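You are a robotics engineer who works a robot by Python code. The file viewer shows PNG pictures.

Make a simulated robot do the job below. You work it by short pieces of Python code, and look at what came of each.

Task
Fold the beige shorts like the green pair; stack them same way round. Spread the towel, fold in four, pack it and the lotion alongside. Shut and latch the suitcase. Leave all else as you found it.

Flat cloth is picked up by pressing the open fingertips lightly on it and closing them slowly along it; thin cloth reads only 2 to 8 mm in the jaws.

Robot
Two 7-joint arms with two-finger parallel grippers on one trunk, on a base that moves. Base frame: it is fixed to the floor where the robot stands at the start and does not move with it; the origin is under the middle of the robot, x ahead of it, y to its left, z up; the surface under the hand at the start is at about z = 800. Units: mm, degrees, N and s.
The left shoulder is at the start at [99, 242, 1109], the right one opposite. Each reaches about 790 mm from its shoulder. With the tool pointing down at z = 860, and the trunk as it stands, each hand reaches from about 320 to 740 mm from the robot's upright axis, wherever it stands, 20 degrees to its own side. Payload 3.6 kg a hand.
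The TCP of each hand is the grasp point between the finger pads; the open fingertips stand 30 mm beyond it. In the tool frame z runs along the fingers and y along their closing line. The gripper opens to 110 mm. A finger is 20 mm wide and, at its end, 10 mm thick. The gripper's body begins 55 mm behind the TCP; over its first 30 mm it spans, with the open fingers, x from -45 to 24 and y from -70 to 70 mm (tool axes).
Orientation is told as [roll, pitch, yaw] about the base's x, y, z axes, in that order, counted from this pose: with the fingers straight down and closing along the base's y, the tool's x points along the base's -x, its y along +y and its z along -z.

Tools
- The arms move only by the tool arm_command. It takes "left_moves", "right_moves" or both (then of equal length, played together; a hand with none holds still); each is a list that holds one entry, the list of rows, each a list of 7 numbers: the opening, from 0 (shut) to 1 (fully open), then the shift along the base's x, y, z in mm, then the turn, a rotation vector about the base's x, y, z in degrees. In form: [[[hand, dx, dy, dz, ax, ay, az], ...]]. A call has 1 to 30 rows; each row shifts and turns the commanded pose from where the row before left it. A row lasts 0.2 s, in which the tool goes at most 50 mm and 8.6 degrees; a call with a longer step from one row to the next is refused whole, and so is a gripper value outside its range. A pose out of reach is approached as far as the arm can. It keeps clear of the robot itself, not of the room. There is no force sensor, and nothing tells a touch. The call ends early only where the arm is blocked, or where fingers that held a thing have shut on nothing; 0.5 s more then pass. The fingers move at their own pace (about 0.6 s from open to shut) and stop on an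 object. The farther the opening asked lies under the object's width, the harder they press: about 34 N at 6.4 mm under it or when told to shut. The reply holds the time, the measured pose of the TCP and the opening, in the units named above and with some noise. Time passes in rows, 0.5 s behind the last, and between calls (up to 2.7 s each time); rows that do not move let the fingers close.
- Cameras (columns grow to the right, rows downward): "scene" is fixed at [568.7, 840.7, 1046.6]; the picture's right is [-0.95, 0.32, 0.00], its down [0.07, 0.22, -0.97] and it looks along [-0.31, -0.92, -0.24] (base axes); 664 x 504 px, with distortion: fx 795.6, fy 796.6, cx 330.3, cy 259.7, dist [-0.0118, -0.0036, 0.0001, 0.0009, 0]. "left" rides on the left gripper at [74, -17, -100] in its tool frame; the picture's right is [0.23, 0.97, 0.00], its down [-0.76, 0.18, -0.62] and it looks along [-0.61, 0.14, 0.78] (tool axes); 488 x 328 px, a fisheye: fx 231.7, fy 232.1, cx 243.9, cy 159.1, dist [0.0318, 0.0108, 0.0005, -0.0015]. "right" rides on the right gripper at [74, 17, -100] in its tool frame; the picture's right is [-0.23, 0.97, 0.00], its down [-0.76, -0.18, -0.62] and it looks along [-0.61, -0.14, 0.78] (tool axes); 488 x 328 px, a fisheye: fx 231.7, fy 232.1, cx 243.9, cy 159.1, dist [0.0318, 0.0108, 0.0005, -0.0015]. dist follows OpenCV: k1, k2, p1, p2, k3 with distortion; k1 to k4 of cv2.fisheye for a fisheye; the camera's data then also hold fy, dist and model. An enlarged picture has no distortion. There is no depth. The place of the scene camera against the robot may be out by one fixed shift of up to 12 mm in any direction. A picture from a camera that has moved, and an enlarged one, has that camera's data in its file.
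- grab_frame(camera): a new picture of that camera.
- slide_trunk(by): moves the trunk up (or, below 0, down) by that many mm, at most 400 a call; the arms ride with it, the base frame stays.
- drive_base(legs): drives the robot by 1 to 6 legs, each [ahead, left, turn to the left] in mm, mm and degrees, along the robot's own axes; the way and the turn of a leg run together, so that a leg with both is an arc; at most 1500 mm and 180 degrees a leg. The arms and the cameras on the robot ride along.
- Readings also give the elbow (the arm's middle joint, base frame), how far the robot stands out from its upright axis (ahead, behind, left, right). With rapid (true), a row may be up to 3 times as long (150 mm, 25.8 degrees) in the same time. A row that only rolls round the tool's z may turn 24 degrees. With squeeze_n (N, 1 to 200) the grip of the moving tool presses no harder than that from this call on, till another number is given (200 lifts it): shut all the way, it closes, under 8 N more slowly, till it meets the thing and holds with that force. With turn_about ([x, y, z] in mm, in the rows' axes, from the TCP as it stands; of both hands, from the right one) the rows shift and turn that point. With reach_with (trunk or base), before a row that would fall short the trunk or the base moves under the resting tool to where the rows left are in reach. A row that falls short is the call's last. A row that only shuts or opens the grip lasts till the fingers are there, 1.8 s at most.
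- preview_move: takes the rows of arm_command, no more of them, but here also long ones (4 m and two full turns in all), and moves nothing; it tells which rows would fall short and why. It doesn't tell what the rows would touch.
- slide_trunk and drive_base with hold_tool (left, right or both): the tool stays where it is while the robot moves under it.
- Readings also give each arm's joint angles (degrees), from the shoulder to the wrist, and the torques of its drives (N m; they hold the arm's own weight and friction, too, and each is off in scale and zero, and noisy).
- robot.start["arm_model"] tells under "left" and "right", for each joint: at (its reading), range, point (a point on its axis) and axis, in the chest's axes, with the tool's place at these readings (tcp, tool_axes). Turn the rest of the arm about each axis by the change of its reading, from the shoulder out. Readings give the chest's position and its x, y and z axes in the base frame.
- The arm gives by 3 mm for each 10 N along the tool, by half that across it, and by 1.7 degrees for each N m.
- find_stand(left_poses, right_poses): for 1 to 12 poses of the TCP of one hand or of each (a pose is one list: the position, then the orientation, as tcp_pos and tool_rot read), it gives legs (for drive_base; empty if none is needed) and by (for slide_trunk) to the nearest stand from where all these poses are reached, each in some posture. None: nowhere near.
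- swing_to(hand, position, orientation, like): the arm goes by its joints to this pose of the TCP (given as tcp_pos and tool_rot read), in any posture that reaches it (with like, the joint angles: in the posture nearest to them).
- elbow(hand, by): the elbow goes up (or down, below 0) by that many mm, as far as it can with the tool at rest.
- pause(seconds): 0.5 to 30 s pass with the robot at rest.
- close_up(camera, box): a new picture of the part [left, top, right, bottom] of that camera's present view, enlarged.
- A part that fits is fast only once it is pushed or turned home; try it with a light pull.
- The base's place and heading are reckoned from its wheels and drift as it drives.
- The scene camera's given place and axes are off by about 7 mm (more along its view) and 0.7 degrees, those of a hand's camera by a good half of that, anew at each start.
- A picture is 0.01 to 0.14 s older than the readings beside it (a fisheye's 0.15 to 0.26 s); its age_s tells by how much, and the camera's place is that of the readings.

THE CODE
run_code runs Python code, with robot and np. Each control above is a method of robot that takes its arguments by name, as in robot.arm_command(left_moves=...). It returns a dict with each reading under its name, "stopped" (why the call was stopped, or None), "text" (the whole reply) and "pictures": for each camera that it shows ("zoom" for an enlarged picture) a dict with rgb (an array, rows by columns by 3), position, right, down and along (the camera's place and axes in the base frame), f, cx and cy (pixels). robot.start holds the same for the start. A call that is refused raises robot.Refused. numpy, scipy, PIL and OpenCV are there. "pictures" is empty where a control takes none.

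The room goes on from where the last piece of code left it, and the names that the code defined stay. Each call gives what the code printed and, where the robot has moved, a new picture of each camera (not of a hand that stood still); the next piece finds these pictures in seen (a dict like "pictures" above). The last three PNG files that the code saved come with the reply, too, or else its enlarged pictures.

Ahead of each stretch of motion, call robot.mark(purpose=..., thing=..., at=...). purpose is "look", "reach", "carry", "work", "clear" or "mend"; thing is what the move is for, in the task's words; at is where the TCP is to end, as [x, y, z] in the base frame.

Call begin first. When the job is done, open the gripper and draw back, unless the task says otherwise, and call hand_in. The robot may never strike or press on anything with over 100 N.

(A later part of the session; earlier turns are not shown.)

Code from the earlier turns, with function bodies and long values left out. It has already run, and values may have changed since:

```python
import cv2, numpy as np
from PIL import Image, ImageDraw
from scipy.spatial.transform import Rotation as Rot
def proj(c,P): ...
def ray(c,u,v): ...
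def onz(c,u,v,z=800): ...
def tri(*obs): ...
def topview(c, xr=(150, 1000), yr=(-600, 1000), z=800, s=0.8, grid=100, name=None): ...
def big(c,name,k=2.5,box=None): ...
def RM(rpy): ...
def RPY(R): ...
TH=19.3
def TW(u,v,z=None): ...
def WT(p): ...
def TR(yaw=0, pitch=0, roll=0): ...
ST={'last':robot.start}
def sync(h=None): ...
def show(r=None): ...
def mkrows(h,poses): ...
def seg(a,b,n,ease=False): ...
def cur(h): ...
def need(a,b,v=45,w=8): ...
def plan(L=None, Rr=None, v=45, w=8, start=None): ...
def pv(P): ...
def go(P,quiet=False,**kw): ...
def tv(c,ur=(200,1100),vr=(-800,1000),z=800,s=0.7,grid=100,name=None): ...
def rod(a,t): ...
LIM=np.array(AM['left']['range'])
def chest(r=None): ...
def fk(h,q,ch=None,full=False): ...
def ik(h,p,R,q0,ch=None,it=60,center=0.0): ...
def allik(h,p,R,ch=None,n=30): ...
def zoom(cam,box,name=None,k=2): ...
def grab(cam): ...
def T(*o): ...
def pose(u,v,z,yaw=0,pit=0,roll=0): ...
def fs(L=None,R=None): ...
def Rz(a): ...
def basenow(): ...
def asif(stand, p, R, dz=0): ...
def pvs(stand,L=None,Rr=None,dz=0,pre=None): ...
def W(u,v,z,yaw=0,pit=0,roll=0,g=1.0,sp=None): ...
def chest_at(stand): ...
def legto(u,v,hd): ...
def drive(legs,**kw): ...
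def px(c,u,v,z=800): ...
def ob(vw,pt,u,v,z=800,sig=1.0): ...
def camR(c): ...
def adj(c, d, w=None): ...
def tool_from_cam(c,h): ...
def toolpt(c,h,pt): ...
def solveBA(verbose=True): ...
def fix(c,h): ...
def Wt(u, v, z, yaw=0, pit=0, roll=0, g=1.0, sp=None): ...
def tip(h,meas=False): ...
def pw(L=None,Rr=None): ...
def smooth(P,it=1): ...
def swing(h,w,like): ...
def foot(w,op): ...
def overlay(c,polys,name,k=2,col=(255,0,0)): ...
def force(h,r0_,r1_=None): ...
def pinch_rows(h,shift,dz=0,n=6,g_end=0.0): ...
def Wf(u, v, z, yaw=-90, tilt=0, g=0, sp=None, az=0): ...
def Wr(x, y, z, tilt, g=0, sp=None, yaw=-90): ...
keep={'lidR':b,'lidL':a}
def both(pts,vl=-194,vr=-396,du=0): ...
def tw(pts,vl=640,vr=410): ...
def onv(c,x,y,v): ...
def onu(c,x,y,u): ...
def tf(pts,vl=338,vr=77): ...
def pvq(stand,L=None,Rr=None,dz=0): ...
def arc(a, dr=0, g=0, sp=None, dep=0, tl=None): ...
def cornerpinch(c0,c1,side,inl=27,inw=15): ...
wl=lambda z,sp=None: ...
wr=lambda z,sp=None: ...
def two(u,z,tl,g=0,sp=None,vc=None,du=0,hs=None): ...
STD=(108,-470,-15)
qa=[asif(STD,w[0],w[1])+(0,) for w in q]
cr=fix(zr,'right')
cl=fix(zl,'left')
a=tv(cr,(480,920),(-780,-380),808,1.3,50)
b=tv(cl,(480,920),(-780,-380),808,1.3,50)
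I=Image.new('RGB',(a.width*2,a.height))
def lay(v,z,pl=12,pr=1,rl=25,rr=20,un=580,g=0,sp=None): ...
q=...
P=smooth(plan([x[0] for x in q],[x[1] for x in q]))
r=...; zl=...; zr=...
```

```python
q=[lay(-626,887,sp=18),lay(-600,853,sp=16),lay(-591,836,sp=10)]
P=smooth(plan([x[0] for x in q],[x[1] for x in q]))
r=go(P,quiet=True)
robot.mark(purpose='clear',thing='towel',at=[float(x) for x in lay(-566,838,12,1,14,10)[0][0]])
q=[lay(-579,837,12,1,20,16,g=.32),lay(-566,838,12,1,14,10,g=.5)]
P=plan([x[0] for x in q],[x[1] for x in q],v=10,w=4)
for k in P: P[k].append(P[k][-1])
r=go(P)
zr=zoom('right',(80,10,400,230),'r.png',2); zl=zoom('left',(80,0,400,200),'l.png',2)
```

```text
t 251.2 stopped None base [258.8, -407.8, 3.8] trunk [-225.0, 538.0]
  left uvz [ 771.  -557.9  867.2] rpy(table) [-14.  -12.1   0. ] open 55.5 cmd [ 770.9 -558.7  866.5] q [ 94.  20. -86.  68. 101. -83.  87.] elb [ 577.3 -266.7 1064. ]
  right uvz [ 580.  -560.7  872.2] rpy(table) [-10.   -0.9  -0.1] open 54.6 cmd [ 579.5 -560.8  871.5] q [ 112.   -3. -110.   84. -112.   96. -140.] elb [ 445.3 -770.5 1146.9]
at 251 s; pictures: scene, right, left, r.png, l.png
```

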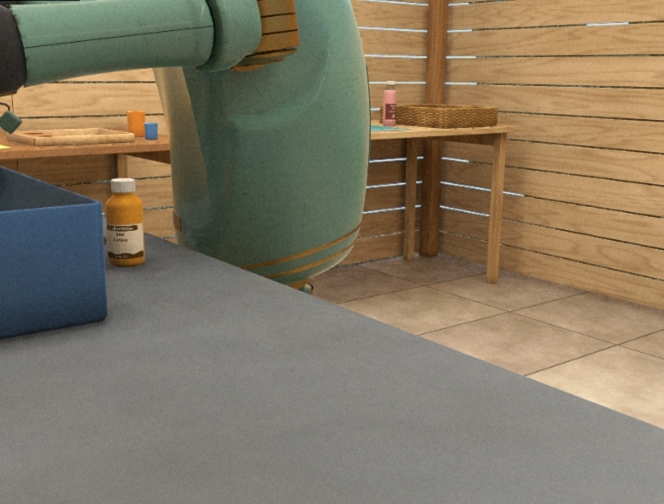

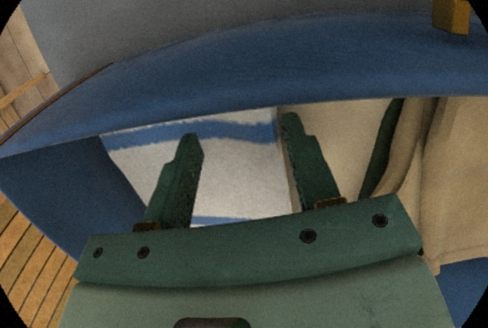

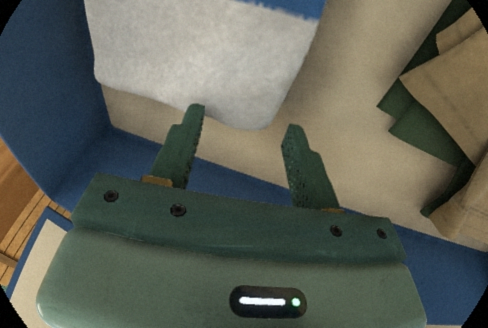

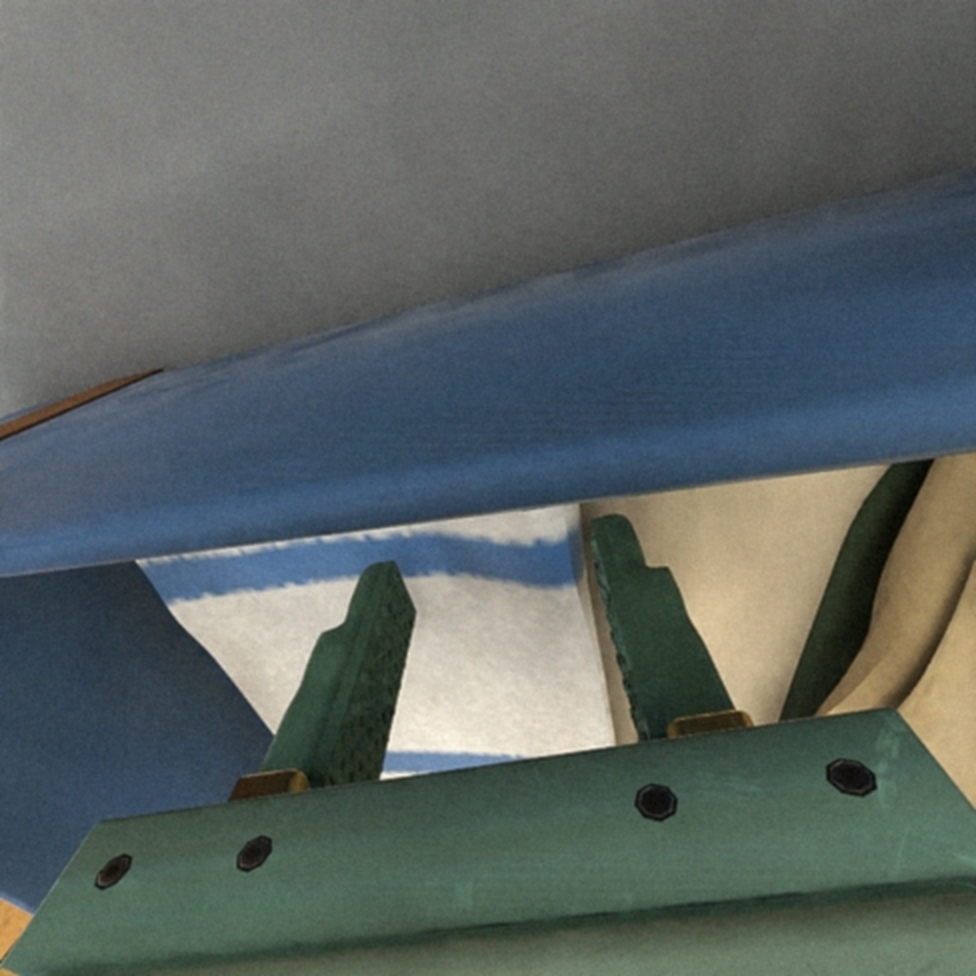

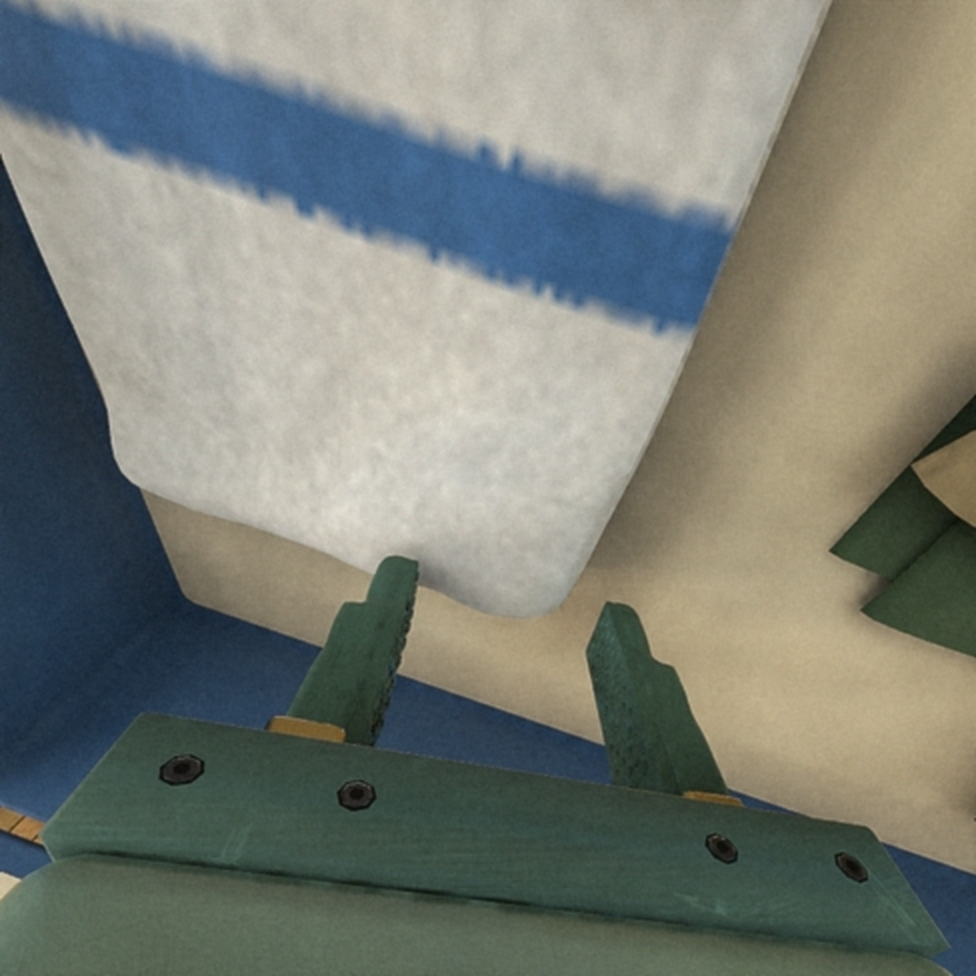

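```python
LO=np.array([404,-353.])
def lg(az,T,back=0,z=852,g=.8,sp=None,c=None,dep=13):
    c=LO if c is None else c
    d=np.array([np.cos(np.radians(az))*np.sin(np.radians(T)),np.sin(np.radians(az))*np.sin(np.radians(T)),-np.cos(np.radians(T))])
    p=np.array([c[0],c[1],z])+d*(dep-back)
    return Wf(p[0],p[1],p[2],az-180,T,g,sp,az=az)
for az in (60,75,90):
  for T_ in (55,65,72):
    L=[Wt(777,-560,960,0,-12,-10,.5),Wf(720,-250,1100,0,30,.5),Wf(720,-250,1100,0,30,.5),Wf(720,-250,1100,0,30,.5)]
    Rr=[Wt(580,-560,960,0,-1,-5,.5),Wf(470,-500,1000,-60,25,.8,az=az),lg(az,T_,70),lg(az,T_)]
    r=robot.preview_move(left_moves=[mkrows('left',[w[:3] for w in L])],right_moves=[mkrows('right',[w[:3] for w in Rr])]); print(az,T_,r['text'][:260])
print(ST['last']['text'])
```

```text
60 55 right hand would fall short: row 3, 4 (row 3: the arm would meet the robot's body; short by 86.0 mm and 31.0 degrees; the last pose is in reach with the trunk moved by 100.0 mm; with reach_with the robot looks for a place from which the rows are in reach)
60 65 right hand would fall short: row 3, 4 (row 3: the arm would meet the robot's body; short by 95.0 mm and 35.0 degrees; the last pose is in reach with the trunk moved by 100.0 mm; with reach_with the robot looks for a place from which the rows are in reach)
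60 72 right hand would fall short: row 3, 4 (row 3: the arm would meet the robot's body; short by 100.0 mm and 37.0 degrees; the last pose is in reach with the trunk moved by 100.0 mm; with reach_with the robot looks for a place from which the rows are in reach)
75 55 right hand would fall short: row 3, 4 (row 3: the arm would meet the robot's body; short by 39.0 mm and 12.0 degrees; the last pose is in reach with the trunk moved by 50.0 mm; with reach_with the robot looks for a place from which the rows are in reach)
75 65 right hand would fall short: row 3, 4 (row 3: the arm would meet the robot's body; short by 41.0 mm and 14.0 degrees; the last pose is in reach with the trunk moved by 50.0 mm; with reach_with the robot looks for a place from which the rows are in reach)
75 72 right hand would fall short: row 3, 4 (row 3: the arm would meet the robot's body; short by 40.0 mm and 14.0 degrees; another posture of the arm reaches the last pose; with reach_with the robot looks for a place from which the rows are in reach)
90 55 every row is in reach
90 65 every row is in reach
90 72 every row is in reach
t: 251.2
left_tcp_pos: [912.1, -271.7, 867.2]
left_tool_rot: [-14.0, -12.1, 19.3]
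left_opening: 55.5
left_joint angles: [94.2, 20.4, -86.2, 68.4, 101.3, -82.7, 86.7]
left_joint torques: [11.52, 0.95, 8.36, 0.7, 0.26, 0.33, 0.07]
left_elbow: [633.0, -60.9, 1064.0]
right_tcp_pos: [732.7, -337.5, 872.2]
right_tool_rot: [-10.0, -0.9, 19.2]
right_opening: 54.6
right_joint angles: [111.9, -3.1, -109.7, 83.7, -112.1, 96.2, -140.1]
right_joint torques: [17.64, 1.53, 6.5, -0.1, 0.02, 0.07, -0.11]
right_elbow: [674.9, -580.0, 1146.9]
left joints allow a turn about the tool's z of: [260.0, -90.0]
right joints allow a turn about the tool's z of: [330.0, -30.0]
trunk travel left (down, up): [-225.0, 538.0]
robot x, y, heading: [258.8, -407.8, 3.8]
stands out: [700.0, 300.0, 390.0, 300.0]
chest position: [336.8, -403.9, 1111.6]
chest axes: [[0.9726, 0.0629, -0.2237], [-0.0646, 0.9979, -0.0002], [0.2233, 0.0146, 0.9746]]
at 251 s; pictures: scene
```

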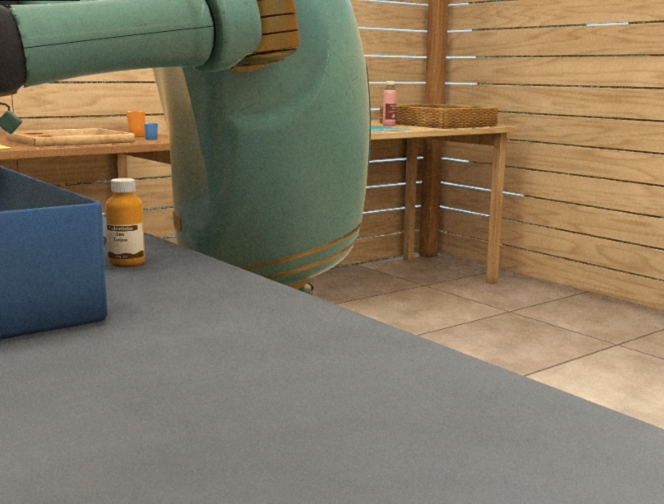

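```python
def Wax(p,d,y,g,sp=None):
    # tip point p, finger direction d, closing direction y (table frame)
    d=np.array(d,float); d/=np.linalg.norm(d); y=np.array(y,float); y=y-d*(y@d); y/=np.linalg.norm(y)
    R=Rz(TH)@np.column_stack([np.cross(y,d),y,d]); w=(TW(*p)-30*R[:,2],R,g)
    return w+(sp,) if sp else w
HG=np.array([886,921.]); VE=-138
def lidw(phi,r,az,g=.48,dep=25,sg=1,dn=0,sp=None,el=0):
    f=np.radians(phi); er=np.array([-np.cos(f),0,np.sin(f)]); n=np.array([np.sin(f),0,np.cos(f)])
    a=np.radians(az); e=np.radians(el); d=np.array([np.cos(a)*np.cos(e),np.sin(a)*np.cos(e),-np.sin(e)])
    p=np.array([HG[0],VE,HG[1]])+r*er+dn*n+dep*d
    return Wax(p,d,sg*n,g,sp)
def place(u,v,z,T=20,g=0,sp=None): return Wf(u,v,z,0,T,g,sp)
for st in [(30,-200,-20),(50,-190,-25)]:
    print(st)
    for az in (50,65):
        print(' lotion',az,pvq(st,[Wf(700,-50,1080,-20,30,.5)]*5,[Wf(450,-480,1000,-70,30,.8,az=az),lg(az,70,80),lg(az,70),lg(az,70,z=1000),place(675,-517,816)])[:200])
    for sg in (1,-1):
        print(' lid',sg,pvq(st,[Wf(700,-50,1080,-30 if sg==1 else -120,45,.5,az=-30),lidw(99,200,-45,dep=-40,sg=sg),lidw(99,200,-45,sg=sg),lidw(70,220,-50,sg=sg),lidw(40,250,-60,sg=sg),lidw(3,280,-70,sg=sg)],[Wf(430,-500,1000,-70,30,.8,az=40)]*6)[:200])
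```

```text
(30, -200, -20)
 lotion 50 right hand would fall short: row 5 (row 5: joint 7 at its end (1 is at the shoulder); short by 6.0 mm and 2.0 degrees; another posture of the arm reaches the last pose; with reach_with the robot looks
 lotion 65 every row is in reach
 lid 1 every row is in reach
 lid -1 every row is in reach
(50, -190, -25)
 lotion 50 right hand would fall short: row 5 (row 5: joint 7 at its end (1 is at the shoulder); short by 14.0 mm and 6.0 degrees; another posture of the arm reaches the last pose; with reach_with the robot look
 lotion 65 right hand would fall short: row 5 (row 5: joint 7 at its end (1 is at the shoulder); short by 18.0 mm and 7.0 degrees; another posture of the arm reaches the last pose; with reach_with the robot look
 lid 1 every row is in reach
 lid -1 every row is in reach
at 251 s; pictures: scene
```

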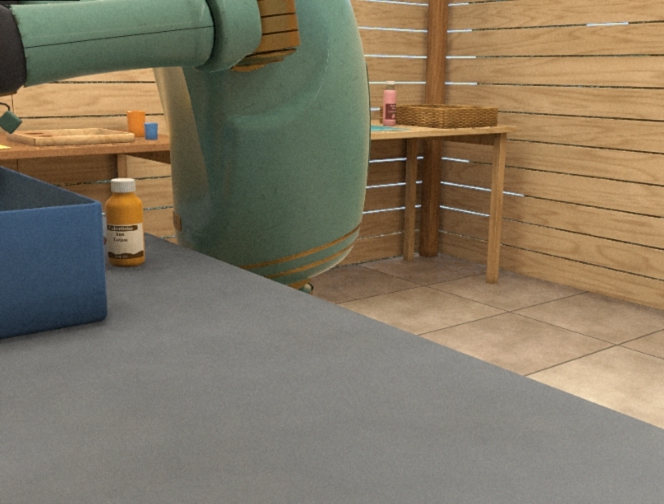

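```python
z1=zoom('right',(380,0,488,70),'a.png',2); keep['laR2']=fix(z1,'right')
big(keep['laR1'],'b.png',2)
print(WT(keep['laR1']['position']),WT(keep['laR2']['position']))
print([k for k in ('la1','la2','g2') if k in globals()], keep.keys())
```

```text
[ 495.3 -544.2 1184.9] [ 502.6 -524.   962.3]
['la1', 'la2', 'g2'] dict_keys(['lidR', 'lidL', 'wR', 'wL', 'laR1', 'laR2'])
at 251 s; pictures: a.png, b.png
```

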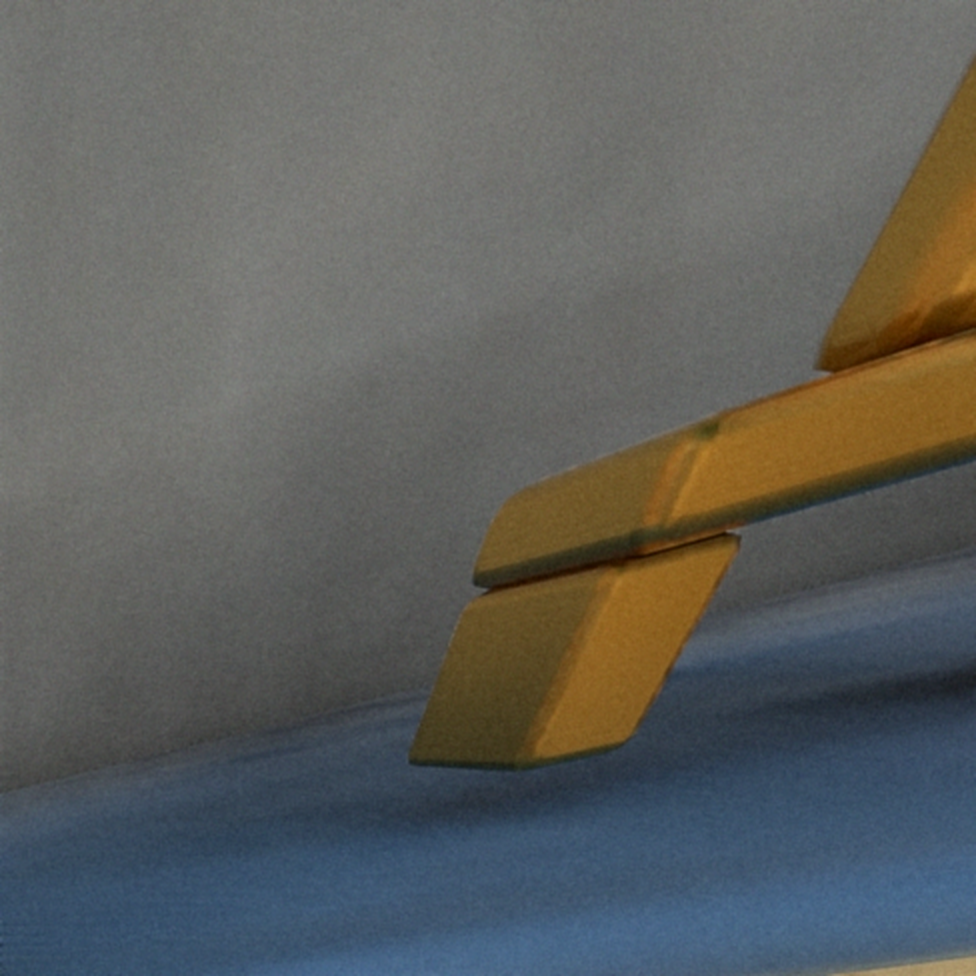

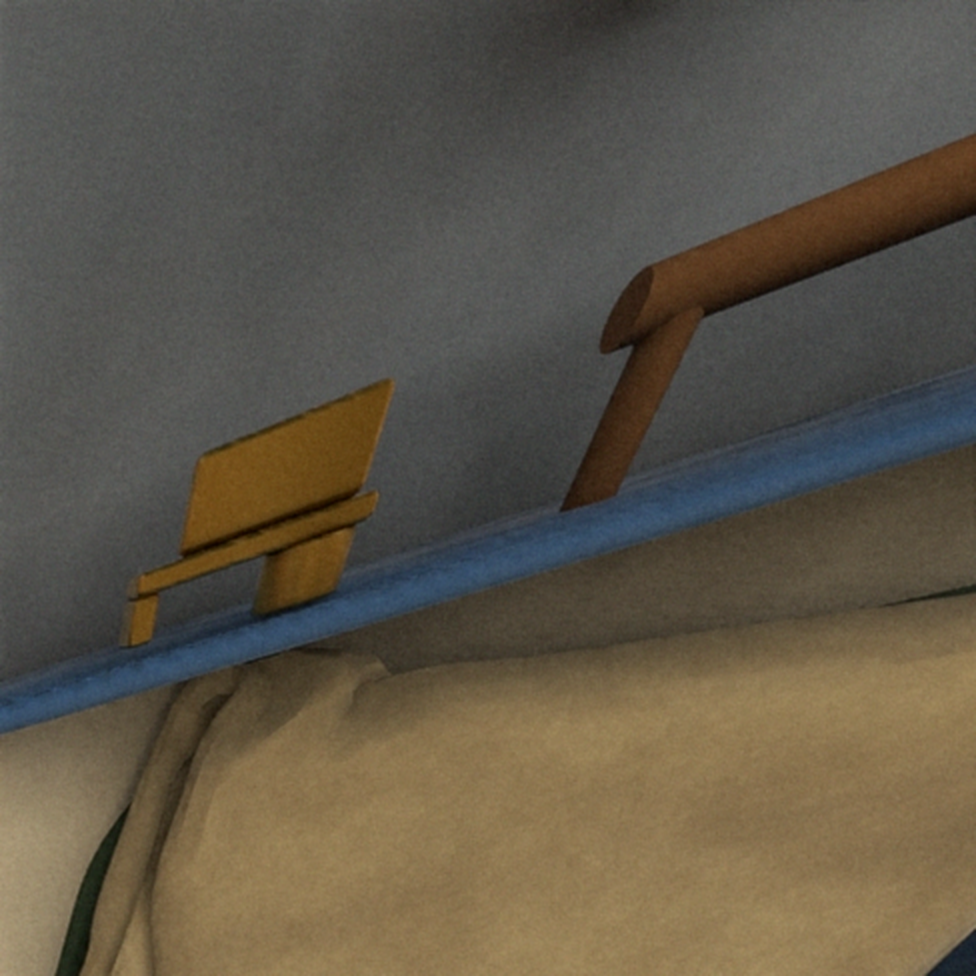

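```python
a=keep['laR2']; b=keep['laR1']
for nm,pa,pb in (('hookR wall',(525,762),(133,645)),('hookL wall',(625,742),(149,642)),('hookR plate',(618,570),(140,600)),('hookL plate',(738,537),(158,594)),('plate out R',(700,432),(143,577))):
    print(nm,T((a,pa[0]/2,pa[1]/2),(b,pb[0]/2,pb[1]/2)))
for z in (885,895,905):
    print(z,[WT(onz(b,x/2,y/2,z)).round(0)[:2].tolist() for x,y in ((185,553),(203,457),(392,380),(360,490),(378,492),(272,555),(353,530),(252,615),(335,590))])
print([WT(onz(a,x/2,y/2,890)).round(1) for x,y in ((410,762),(475,585),(818,368))])
```

```text
hookR wall (array([ 513.7, -477.9,  899. ]), [1.6, 1.6])
hookL wall (array([ 513.7, -474.2,  900.8]), [1.3, 1.3])
hookR plate (array([ 504.3, -477.3,  897.7]), [1.4, 1.4])
hookL plate (array([ 504.3, -473.5,  899.6]), [1.4, 1.4])
plate out R (array([ 499.4, -477.6,  899. ]), [1.0, 1.0])
885 [[497.0, -465.0], [480.0, -465.0], [480.0, -427.0], [497.0, -427.0], [499.0, -423.0], [504.0, -443.0], [504.0, -426.0], [515.0, -444.0], [515.0, -426.0]]
895 [[497.0, -468.0], [480.0, -468.0], [480.0, -431.0], [497.0, -431.0], [498.0, -427.0], [503.0, -447.0], [504.0, -430.0], [514.0, -448.0], [515.0, -429.0]]
905 [[497.0, -470.0], [481.0, -470.0], [481.0, -435.0], [497.0, -435.0], [498.0, -431.0], [503.0, -450.0], [504.0, -434.0], [514.0, -451.0], [514.0, -433.0]]
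[array([ 515.1, -480. ,  890. ]), array([ 504.6, -480.1,  890. ]), array([ 499. , -466.3,  890. ])]
at 251 s; pictures: none, as the robot has not moved
```

```python
PV=np.array([496,-440,894.5])
def latw(th,az=0,back=0,g=.35,sp=None,pv_=None,off=0):
    # th: turn of the latch (deg, counter-clockwise as the robot sees it); az: lean of the fingers within the wing's plane
    p0=PV if pv_ is None else pv_
    M=Rot.from_rotvec(np.radians(-th)*np.array([1,0,0])).as_matrix()
    a=np.radians(az); d=np.array([np.cos(a),np.sin(a),0])
    return Wax(p0+M@(np.array([0,-off,0])-back*d),M@d,M@np.array([0,0,-1.]),g,sp)
print((Rz(-TH)@latw(0)[1]).round(2),(Rz(-TH)@latw(90)[1]).round(2))
st=(30,-200,-20)
for az in (0,15,30):
    print('R',az,pvq(st,[Wf(700,-50,1080,-20,30,.5)]*7,[place(640,-517,980),Wf(520,-480,1000,-120,30,.4),Wf(480,-470,960,-240,60,.4),latw(0,az,50),latw(0,az),latw(45,az),latw(95,az)])[:230])
for az in (0,-10):
    print('L',az,pvq(st,[Wf(700,-50,1080,-120,45,.5,az=-30),lidw(3,280,-70,sg=-1),latw(0,az,50),latw(0,az),latw(45,az),latw(95,az)],[Wf(430,-800,1050,-70,30,.8,az=40)]*6)[:230])
```

```text
[[-0.  0.  1.]
 [-1.  0.  0.]
 [ 0. -1.  0.]] [[-0. -0.  1.]
 [-0. -1.  0.]
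 [ 1. -0.  0.]]
R 0 right hand would fall short: row 1, 3, 4, 5, 6, 7 (row 1: joint 7 at its end (1 is at the shoulder); short by 6.0 mm and 1.0 degrees; another posture of the arm reaches the last pose; with reach_with the robot looks for a place fr
R 15 right hand would fall short: row 1, 3, 4, 5, 6, 7 (row 1: joint 7 at its end (1 is at the shoulder); short by 6.0 mm and 1.0 degrees; another posture of the arm reaches the last pose; with reach_with the robot looks for a place fr
R 30 right hand would fall short: row 1, 3, 4, 5, 6, 7 (row 1: joint 7 at its end (1 is at the shoulder); short by 6.0 mm and 1.0 degrees; another posture of the arm reaches the last pose; with reach_with the robot looks for a place fr
L 0 left hand would fall short: row 3 (row 3: the arm would meet the robot's body; short by 50.0 mm and 10.0 degrees; another posture of the arm reaches the last pose; with reach_with the robot looks for a place from which the rows ar
L -10 left hand would fall short: row 3 (row 3: the arm would meet the robot's body; short by 31.0 mm and 5.0 degrees; another posture of the arm reaches the last pose; with reach_with the robot looks for a place from which the rows are
at 251 s; pictures: scene
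```

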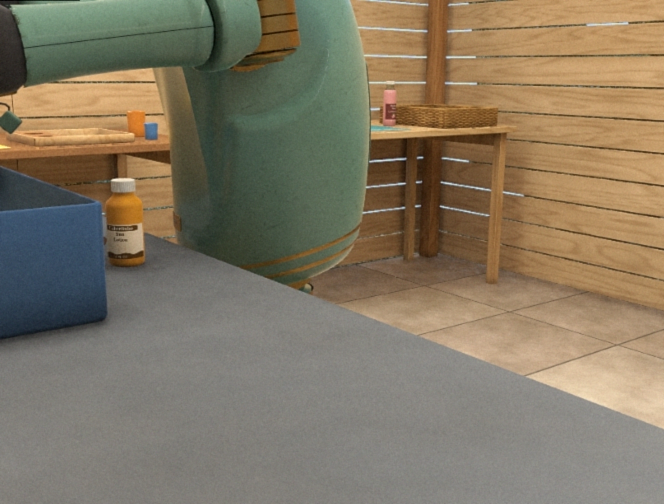

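```python
print(LIM.T)
def sols(h,w,st,n=25):
    p,R=asif(st,w[0],w[1]); S=allik(h,p,R,n=n)
    b,hh=basenow()
    for q,el in S:
        e=Rz(-hh)@(el-b); e=Rz(st[2])@e+np.array([st[0],st[1],0])
        print('   ',h,q.round(0),'elbow',e.round(0))
    return S
for st in [(30,-200,-20),(0,-200,-20)]:
  print(st)
  for az in (0,25):
    print(' az',az,'start'); sols('right',latw(0,az),st); print('  end'); sols('right',latw(90,az),st)
print('lotion'); sols('right',lg(60,70),(30,-200,-20)); print('place'); sols('right',place(675,-517,816),(30,-200,-20));
```

```text
[[ -66.  -23. -147.    2. -164. -164. -172.]
 [ 170.  147.  147.  144.  164.  164.  172.]]
(30, -200, -20)
 az 0 start
    right [ 51.  41. -82. 127. 113.  74. 158.] elbow [ 127. -688.  910.]
    right [ 45.  40. -75. 127. -27. -70.  14.] elbow [ 111. -678.  893.]
    right [  72.   40. -105.  127.  -17.  -89.   38.] elbow [ 181. -703.  969.]
    right [ 21.  29. -48. 127. -29. -49. -15.] elbow [  48. -607.  830.]
    right [ 16.  25. -43. 127. 129.  44. 134.] elbow [  35. -582.  818.]
    right [ -0.  -2. -20. 127.   9. -29. -90.] elbow [   3. -426.  798.]
    right [  -5.  -20.  -10.  127. -160.   36.   32.] elbow [  16. -335.  821.]
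  end
    right [ 102.   23. -139.  127.    7. -117.  -14.] elbow [ 278. -661. 1081.]
    right [ 30.  34. -58. 127. -30. -57. -93.] elbow [  71. -640.  852.]
    right [ 57.  41. -88. 127. 112.  78.  70.] elbow [ 140. -694.  924.]
    right [ -5. -18. -11. 127.  36. -35. 144.] elbow [  14. -344.  818.]
    right [  -5.  -20.  -10.  127. -159.   36.  -59.] elbow [  17. -333.  822.]
    right [ 57.  41. -88. 127. -24. -78. -66.] elbow [ 141. -694.  925.]
 az 25 start
    right [ 32.  46. -50. 122. 151.  14. 155.] elbow [  53. -689.  893.]
    right [  10.   15.  -15.  122. -128.   38.   39.] elbow [  22. -536.  803.]
    right [ 32.  46. -51. 122. -24. -15. -15.] elbow [  54. -691.  895.]
    right [  16.   30.  -28.  122.   54.  -21. -103.] elbow [  25. -613.  833.]
    right [ 46.  52. -68. 122. -46. -23.  17.] elbow [  78. -719.  933.]
    right [  20.   36.  -34.  122. -151.   16.   87.] elbow [  31. -640.  850.]
    right [  78.   53. -106.  122.  -51.  -44.   46.] elbow [ 135. -743. 1011.]
  end
    right [ 115.   28. -131.  135.  156.   90.   92.] elbow [ 260. -679. 1147.]
    right [ 72.  40. -86. 135.  26. -91. -76.] elbow [ 183. -706.  977.]
    right [ 17.   3. -27. 135. 150.  86. -17.] elbow [  82. -480.  798.]
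    right [  43.   32.  -56.  135.   24.  -90. -103.] elbow [ 133. -651.  877.]
(0, -200, -20)
 az 0 start
    right [ 52.  38. -79. 122. -24. -70.  17.] elbow [ 111. -678.  905.]
    right [ 14.  14. -34. 122. 143.  36. 117.] elbow [  16. -526.  801.]
    right [ 23.  24. -45. 122. -26. -45. -21.] elbow [  38. -587.  822.]
    right [   3.  -11.  -16.  122.   22.  -31. -108.] elbow [   6. -388.  803.]
    right [   0.  -23.   -9.  122. -160.   37.   30.] elbow [  18. -331.  823.]
    right [ 35.  32. -59. 122. 122.  56. 148.] elbow [  68. -637.  855.]
    right [  78.   36. -108.  122.  -14.  -88.   42.] elbow [ 176. -696.  986.]
    right [ 11.   9. -30. 122. -13. -33. -56.] elbow [  10. -500.  796.]
    right [ 108.   16. -144.  122.  116.  116. -172.] elbow [ 272. -630. 1113.]
  end
    right [   0.  -21.  -10.  122. -162.   36.  -56.] elbow [  15. -340.  819.]
    right [  1. -17. -12. 122.  31. -34. 150.] elbow [  11. -359.  811.]
    right [ 36.  33. -60. 122. 122.  57.  59.] elbow [  71. -641.  858.]
    right [ 40.  34. -66. 122. -27. -61. -85.] elbow [  82. -654.  871.]
    right [ 65.  38. -94. 122. 115.  79.  75.] elbow [ 144. -693.  945.]
    right [  80.   36. -110.  122.  -13.  -90.  -46.] elbow [ 182. -695.  993.]
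 az 25 start
    right [ 63.  50. -85. 116. -50. -30.  34.] elbow [  95. -727.  966.]
    right [  19.   24.  -26.  116. -132.   26.   56.] elbow [  22. -590.  822.]
    right [ 26.  34. -36. 116.  39. -16. -86.] elbow [  31. -639.  850.]
    right [  12.  -16.    5.  116.   78.  -72. -133.] elbow [  61. -390.  807.]
    right [  14.   11.  -14.  116.   72.  -41. -123.] elbow [  23. -523.  801.]
    right [  89.   46. -117.  116.  105.   50. -150.] elbow [ 147. -734. 1040.]
    right [  66.   50.  -88.  116.  113.   32. -160.] elbow [  99. -730.  973.]
    right [ 38.  43. -54. 116. 151.  14. 157.] elbow [  52. -687.  894.]
  end
    right [ 86.  38. -98. 129.  27. -86. -67.] elbow [ 187. -705. 1026.]
    right [ 69.  37. -80. 129. 156.  86.  48.] elbow [ 161. -694.  964.]
    right [ 35.  21. -43. 129. 153.  86.  10.] elbow [ 102. -595.  840.]
    right [  21.    0.  -26.  129.   20.  -84. -148.] elbow [  77. -475.  802.]
    right [ 22.   2. -27. 129. 152.  85. -15.] elbow [  78. -485.  803.]
    right [  46.   29.  -55.  129.   24.  -87. -105.] elbow [ 121. -643.  878.]
lotion
    right [  75.   52.  -97.  124. -102.    9.  -25.] elbow [ 135. -740. 1003.]
    right [-66. 146.  34. 124.  90.  33. 147.] elbow [ 234. -704. 1136.]
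    right [  88.   50. -112.  124.  120.    2.  120.] elbow [ 160. -742. 1039.]
    right [  86.   50. -110.  124.  -25.   -1.  -93.] elbow [ 156. -742. 1034.]
    right [ 61.  52. -80. 124.  88. -19. 156.] elbow [ 112. -731.  966.]
    right [  18.   24.  -25.  124. -127.   73.  -64.] elbow [  44. -589.  821.]
    right [-66. 146.  34. 124. -73. -33. -16.] elbow [ 234. -704. 1136.]
    right [ 17.  23. -24. 124.  94. -74. 156.] elbow [  44. -584.  819.]
place
    right [  73.   -4.  -28.   48.   53. -102.   36.] elbow [ 314. -526.  975.]
    right [ 94.   9. -91.  48.  99. -76.  43.] elbow [ 321. -586. 1060.]
    right [  85.    7.  -67.   48. -149.   88.  172.] elbow [ 316. -576. 1022.]
    right [ 71. -22.  15.  48. 128. 103. 132.] elbow [ 322. -449.  977.]
at 251 s; pictures: none, as the robot has not moved
```

```python
robot.mark(purpose='clear',thing='towel',at=[float(x) for x in Wf(575,-620,1000,-15,5)[0]])
P=smooth(plan([Wt(777,-562,885,0,-12,-12,.5,25),Wt(770,-500,1020,-8,-18,-8,.5)],[Wt(580,-564,889,0,-1,-8,.5,25),Wt(590,-600,1005,-15,-6,0,.6)]))
pv(P); r=go(P)
zr=zoom('right',(40,0,448,260),'r.png',2); zl=zoom('left',(40,0,448,260),'l.png',2)
cr=fix(zr,'right'); cl=fix(zl,'left'); keep['towR']=cr; keep['towL']=cl
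a=tv(cr,(500,900),(-760,-420),818,1.5,50); b=tv(cl,(500,900),(-760,-420),816,1.5,50)
I=Image.new('RGB',(a.width*2,a.height)); I.paste(a,(0,0)); I.paste(b,(a.width,0)); I.save('tv.png')
```

```text
6 rows: every row is in reach
t 252.8 stopped None base [258.8, -407.8, 3.8] trunk [-225.0, 538.0]
  left uvz [ 761.4 -493.2 1048.2] rpy(table) [ -8.3 -18.2  -8. ] open 55.5 cmd [ 761.5 -494.6 1048.3] q [ 114.   31.  -85.   81.  119. -103.   89.] elb [ 570.5 -210.4 1163.1]
  right uvz [ 586.7 -598.9 1034.9] rpy(table) [  0.1  -6.1 -15.1] open 65.7 cmd [ 587.  -599.2 1034.8] q [ 126.   10.  -97.   90. -106.  104. -135.] elb [ 407.7 -835.7 1225.9]
at 253 s; pictures: scene, right, left, r.png, l.png, tv.png
```

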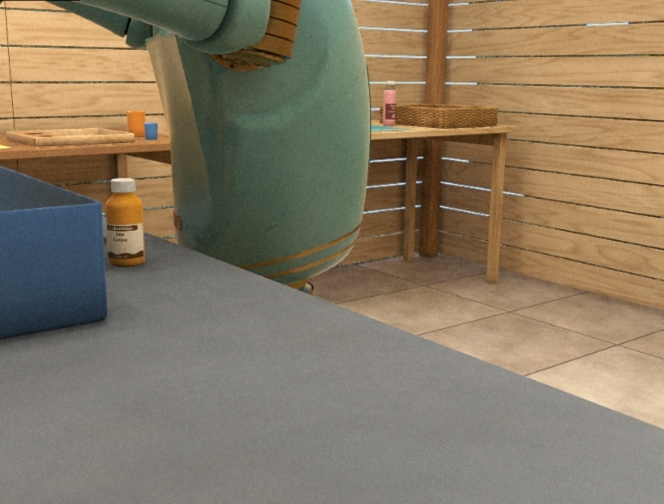

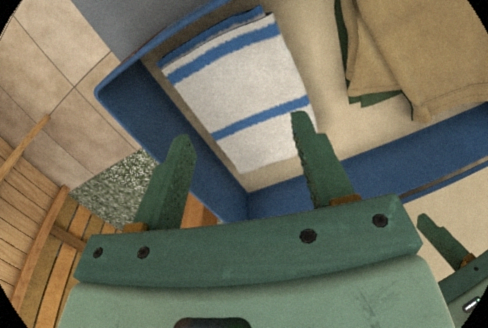

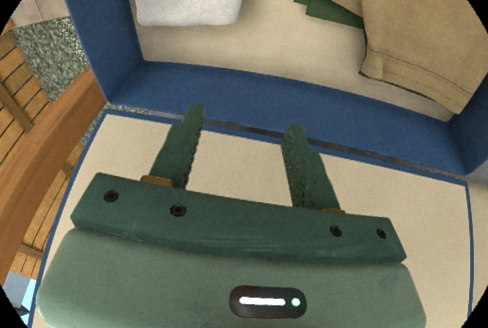

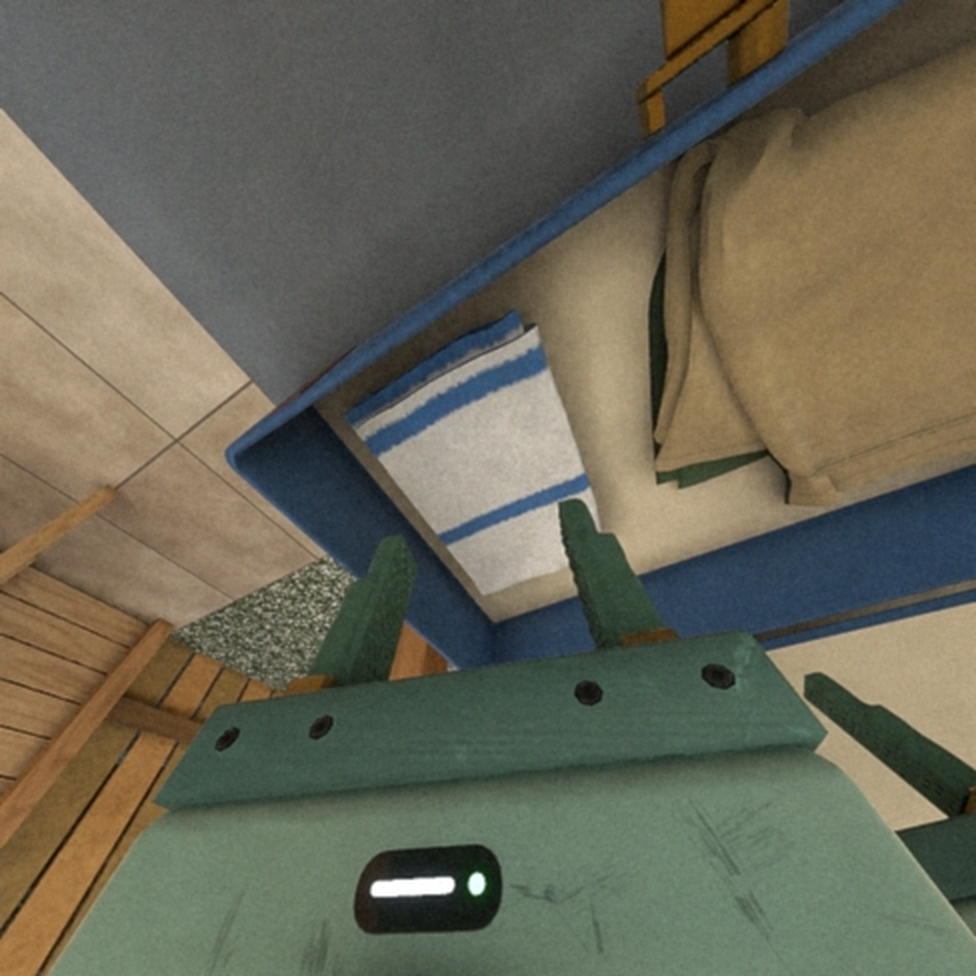

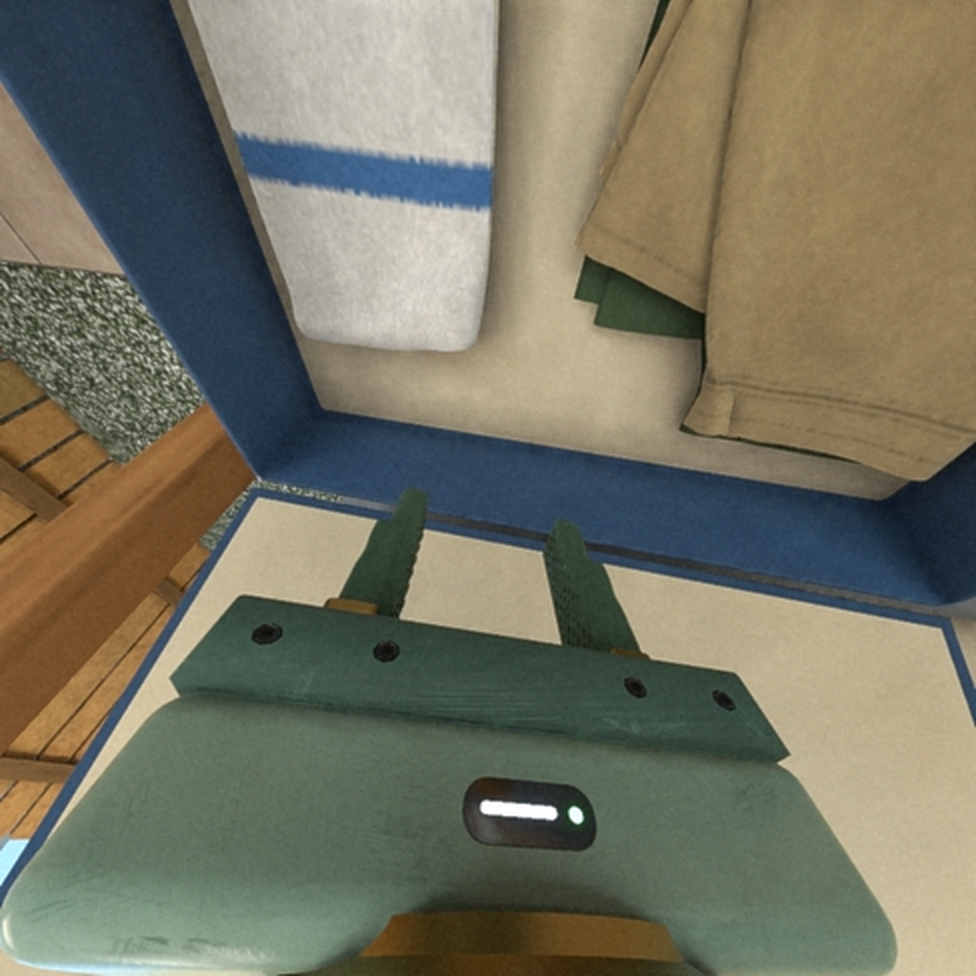

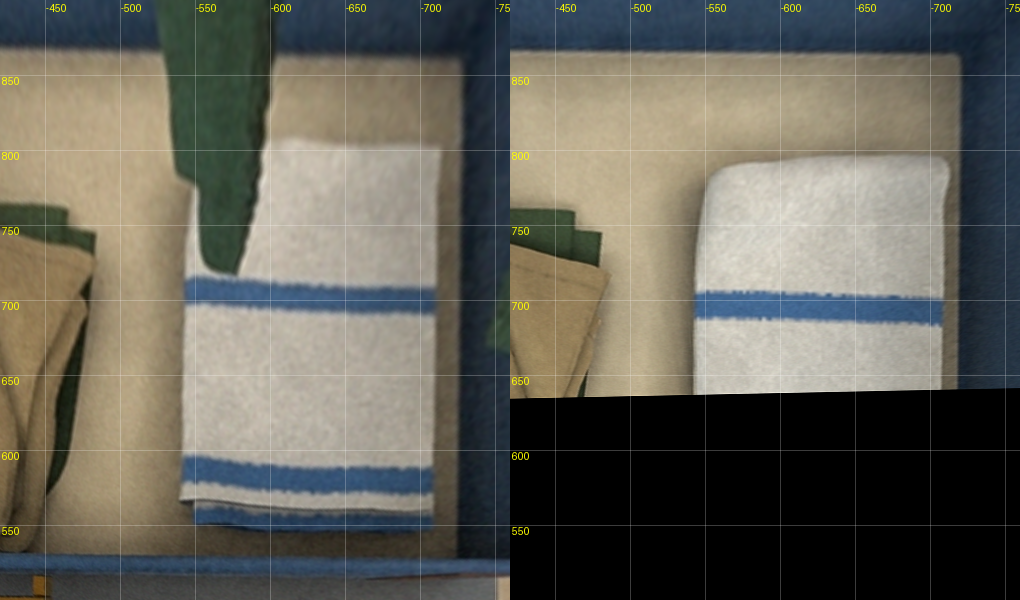

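```python
STD=(30,-200,-20)
wl=Wf(700,-40,1085,-85,35,.48,az=-40); wr=Wf(440,-500,1010,-65,25,.8,az=50)
ql=asif(STD,wl[0],wl[1])+(wl[2],); qr=asif(STD,wr[0],wr[1])+(wr[2],)
print(WT(ql[0]),WT(qr[0]))
robot.mark(purpose='reach',thing='lotion',at=[float(x) for x in lg(62,78)[0]])
P=plan([ql],[qr],w=8.3); r=robot.preview_move(**{k+'_moves':[mkrows(k,x)] for k,x in P.items()}); print(len(P['left']),r['text'])
if 'every row is in reach' in r['text']:
    r=go(P)
    if not r['stopped']: r=drive([legto(*STD)])
    zr=zoom('right',(40,0,448,260),'r.png',2); zl=zoom('left',(40,0,448,260),'l.png',2)
```

```text
[ 750.8 -248.4 1109.6] [ 534.4 -747.6 1037.2]
9 every row is in reach
t 255.2 stopped None base [258.8, -407.8, 3.8] trunk [-225.0, 538.0]
  left uvz [ 750.9 -247.3 1109. ] rpy(table) [ 26.2 -23.8 -86.2] open 52.5 cmd [ 750.8 -248.4 1109.6] q [ 104.   71.  -62.  100.  121. -102.   -4.] elb [ 466.5  -23.5 1124.1]
  right uvz [ 533.5 -747.4 1038.1] rpy(table) [ 22.8  10.2 -58.4] open 89.1 cmd [ 534.4 -747.6 1037.2] q [ 114.   52.  -84.  115. -102.   90.  -97.] elb [  279.3 -1005.9  1152. ]
t 257.8 stopped None base [92.0, -182.8, -0.2] trunk [-225.0, 538.0]
  left uvz [ 682.9  -27.5 1109.6] rpy(table) [ 26.5 -24.  -90.4] open 52.5 cmd [ 682.9  -27.5 1109.6] q [ 104.   71.  -62.  100.  121. -101.   -4.] elb [ 415.1  216.8 1124.1]
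  right uvz [ 431.5 -510.1 1037.9] rpy(table) [ 22.8  10.2 -62.4] open 89.1 cmd [ 431.5 -510.1 1037.9] q [ 114.   52.  -84.  115. -102.   90.  -98.] elb [ 160.  -750.1 1152. ]
  stand [  26.4 -202.9] -19.5
at 258 s; pictures: scene, right, left, r.png, l.png
```

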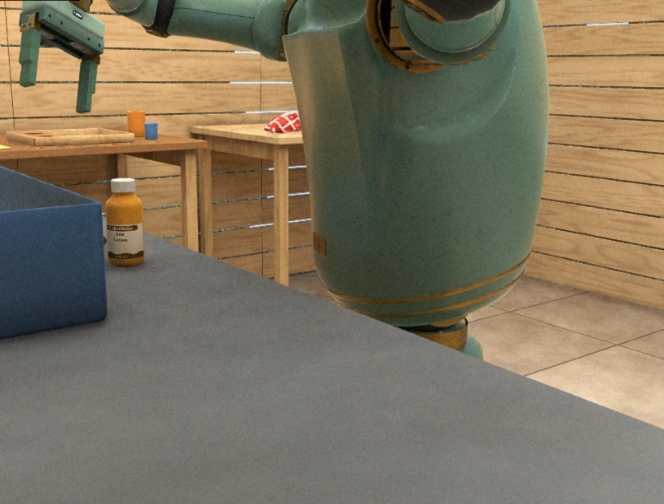

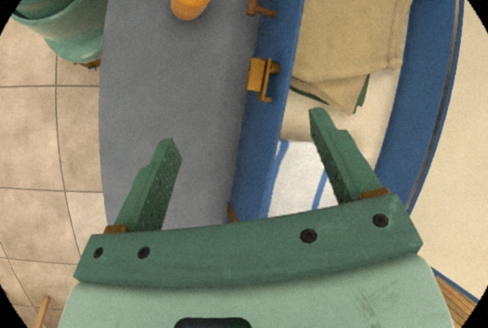

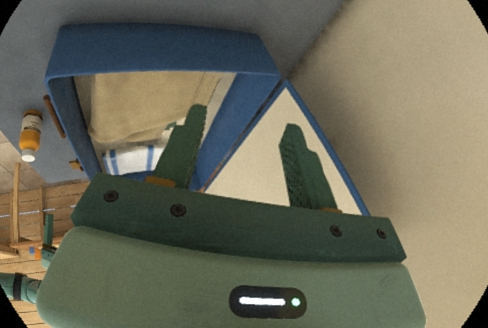

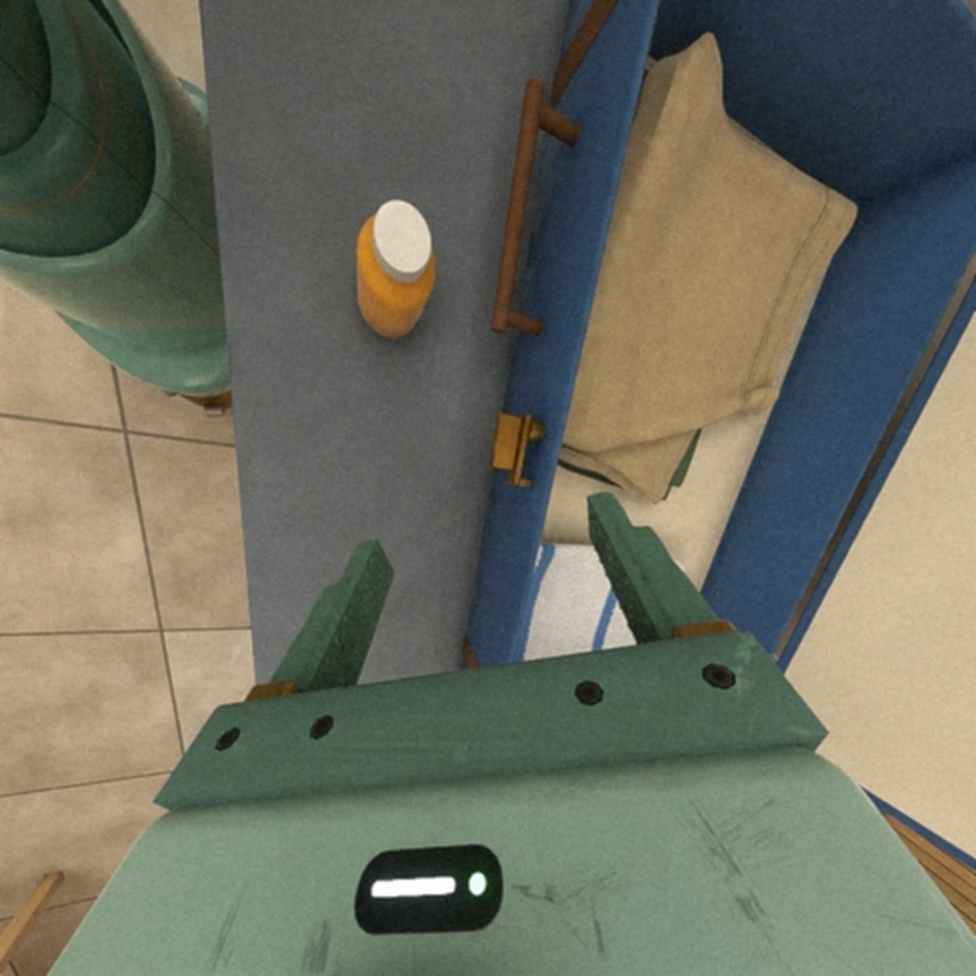

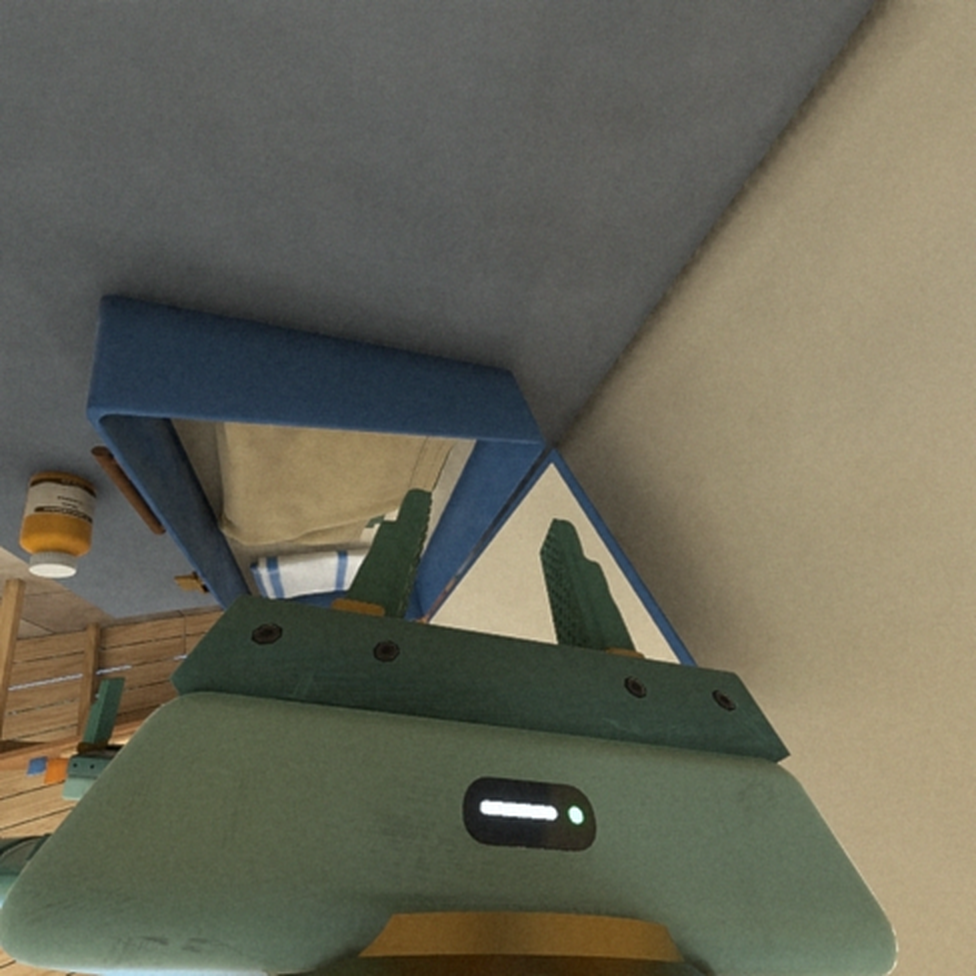

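```python
cr=fix(zr,'right'); cl=fix(zl,'left'); keep['s2R']=cr; keep['s2L']=cl
print('cap',T((cr,402.5/2,237/2),(cl,53/2,571/2)))
print('cap on z',[WT(onz(cr,402.5/2,237/2,z)).round(1) for z in (909,913)],[WT(onz(cl,53/2,571/2,z)).round(1) for z in (909,)])
z1=zoom('right',(225,40,305,120),'a.png',2); keep['laR3']=fix(z1,'right')
z2=zoom('left',(240,50,400,230),'b.png',2); keep['hinge1']=fix(z2,'left')
a=tv(cr,(380,900),(-620,-100),921,1.1,50); b=tv(cl,(440,960),(-560,-100),918,1.1,50)
I=Image.new('RGB',(a.width+b.width,a.height)); I.paste(a,(0,0)); I.paste(b,(a.width,0)); I.save('tv.png')
```

```text
cap (array([ 404.7, -365.7,  910.7]), [1.7, 1.7])
cap on z [array([ 406.4, -365.7,  909. ]), array([ 406.1, -367.5,  913. ])] [array([ 401.6, -368.4,  909. ])]
at 258 s; pictures: a.png, b.png, tv.png
```

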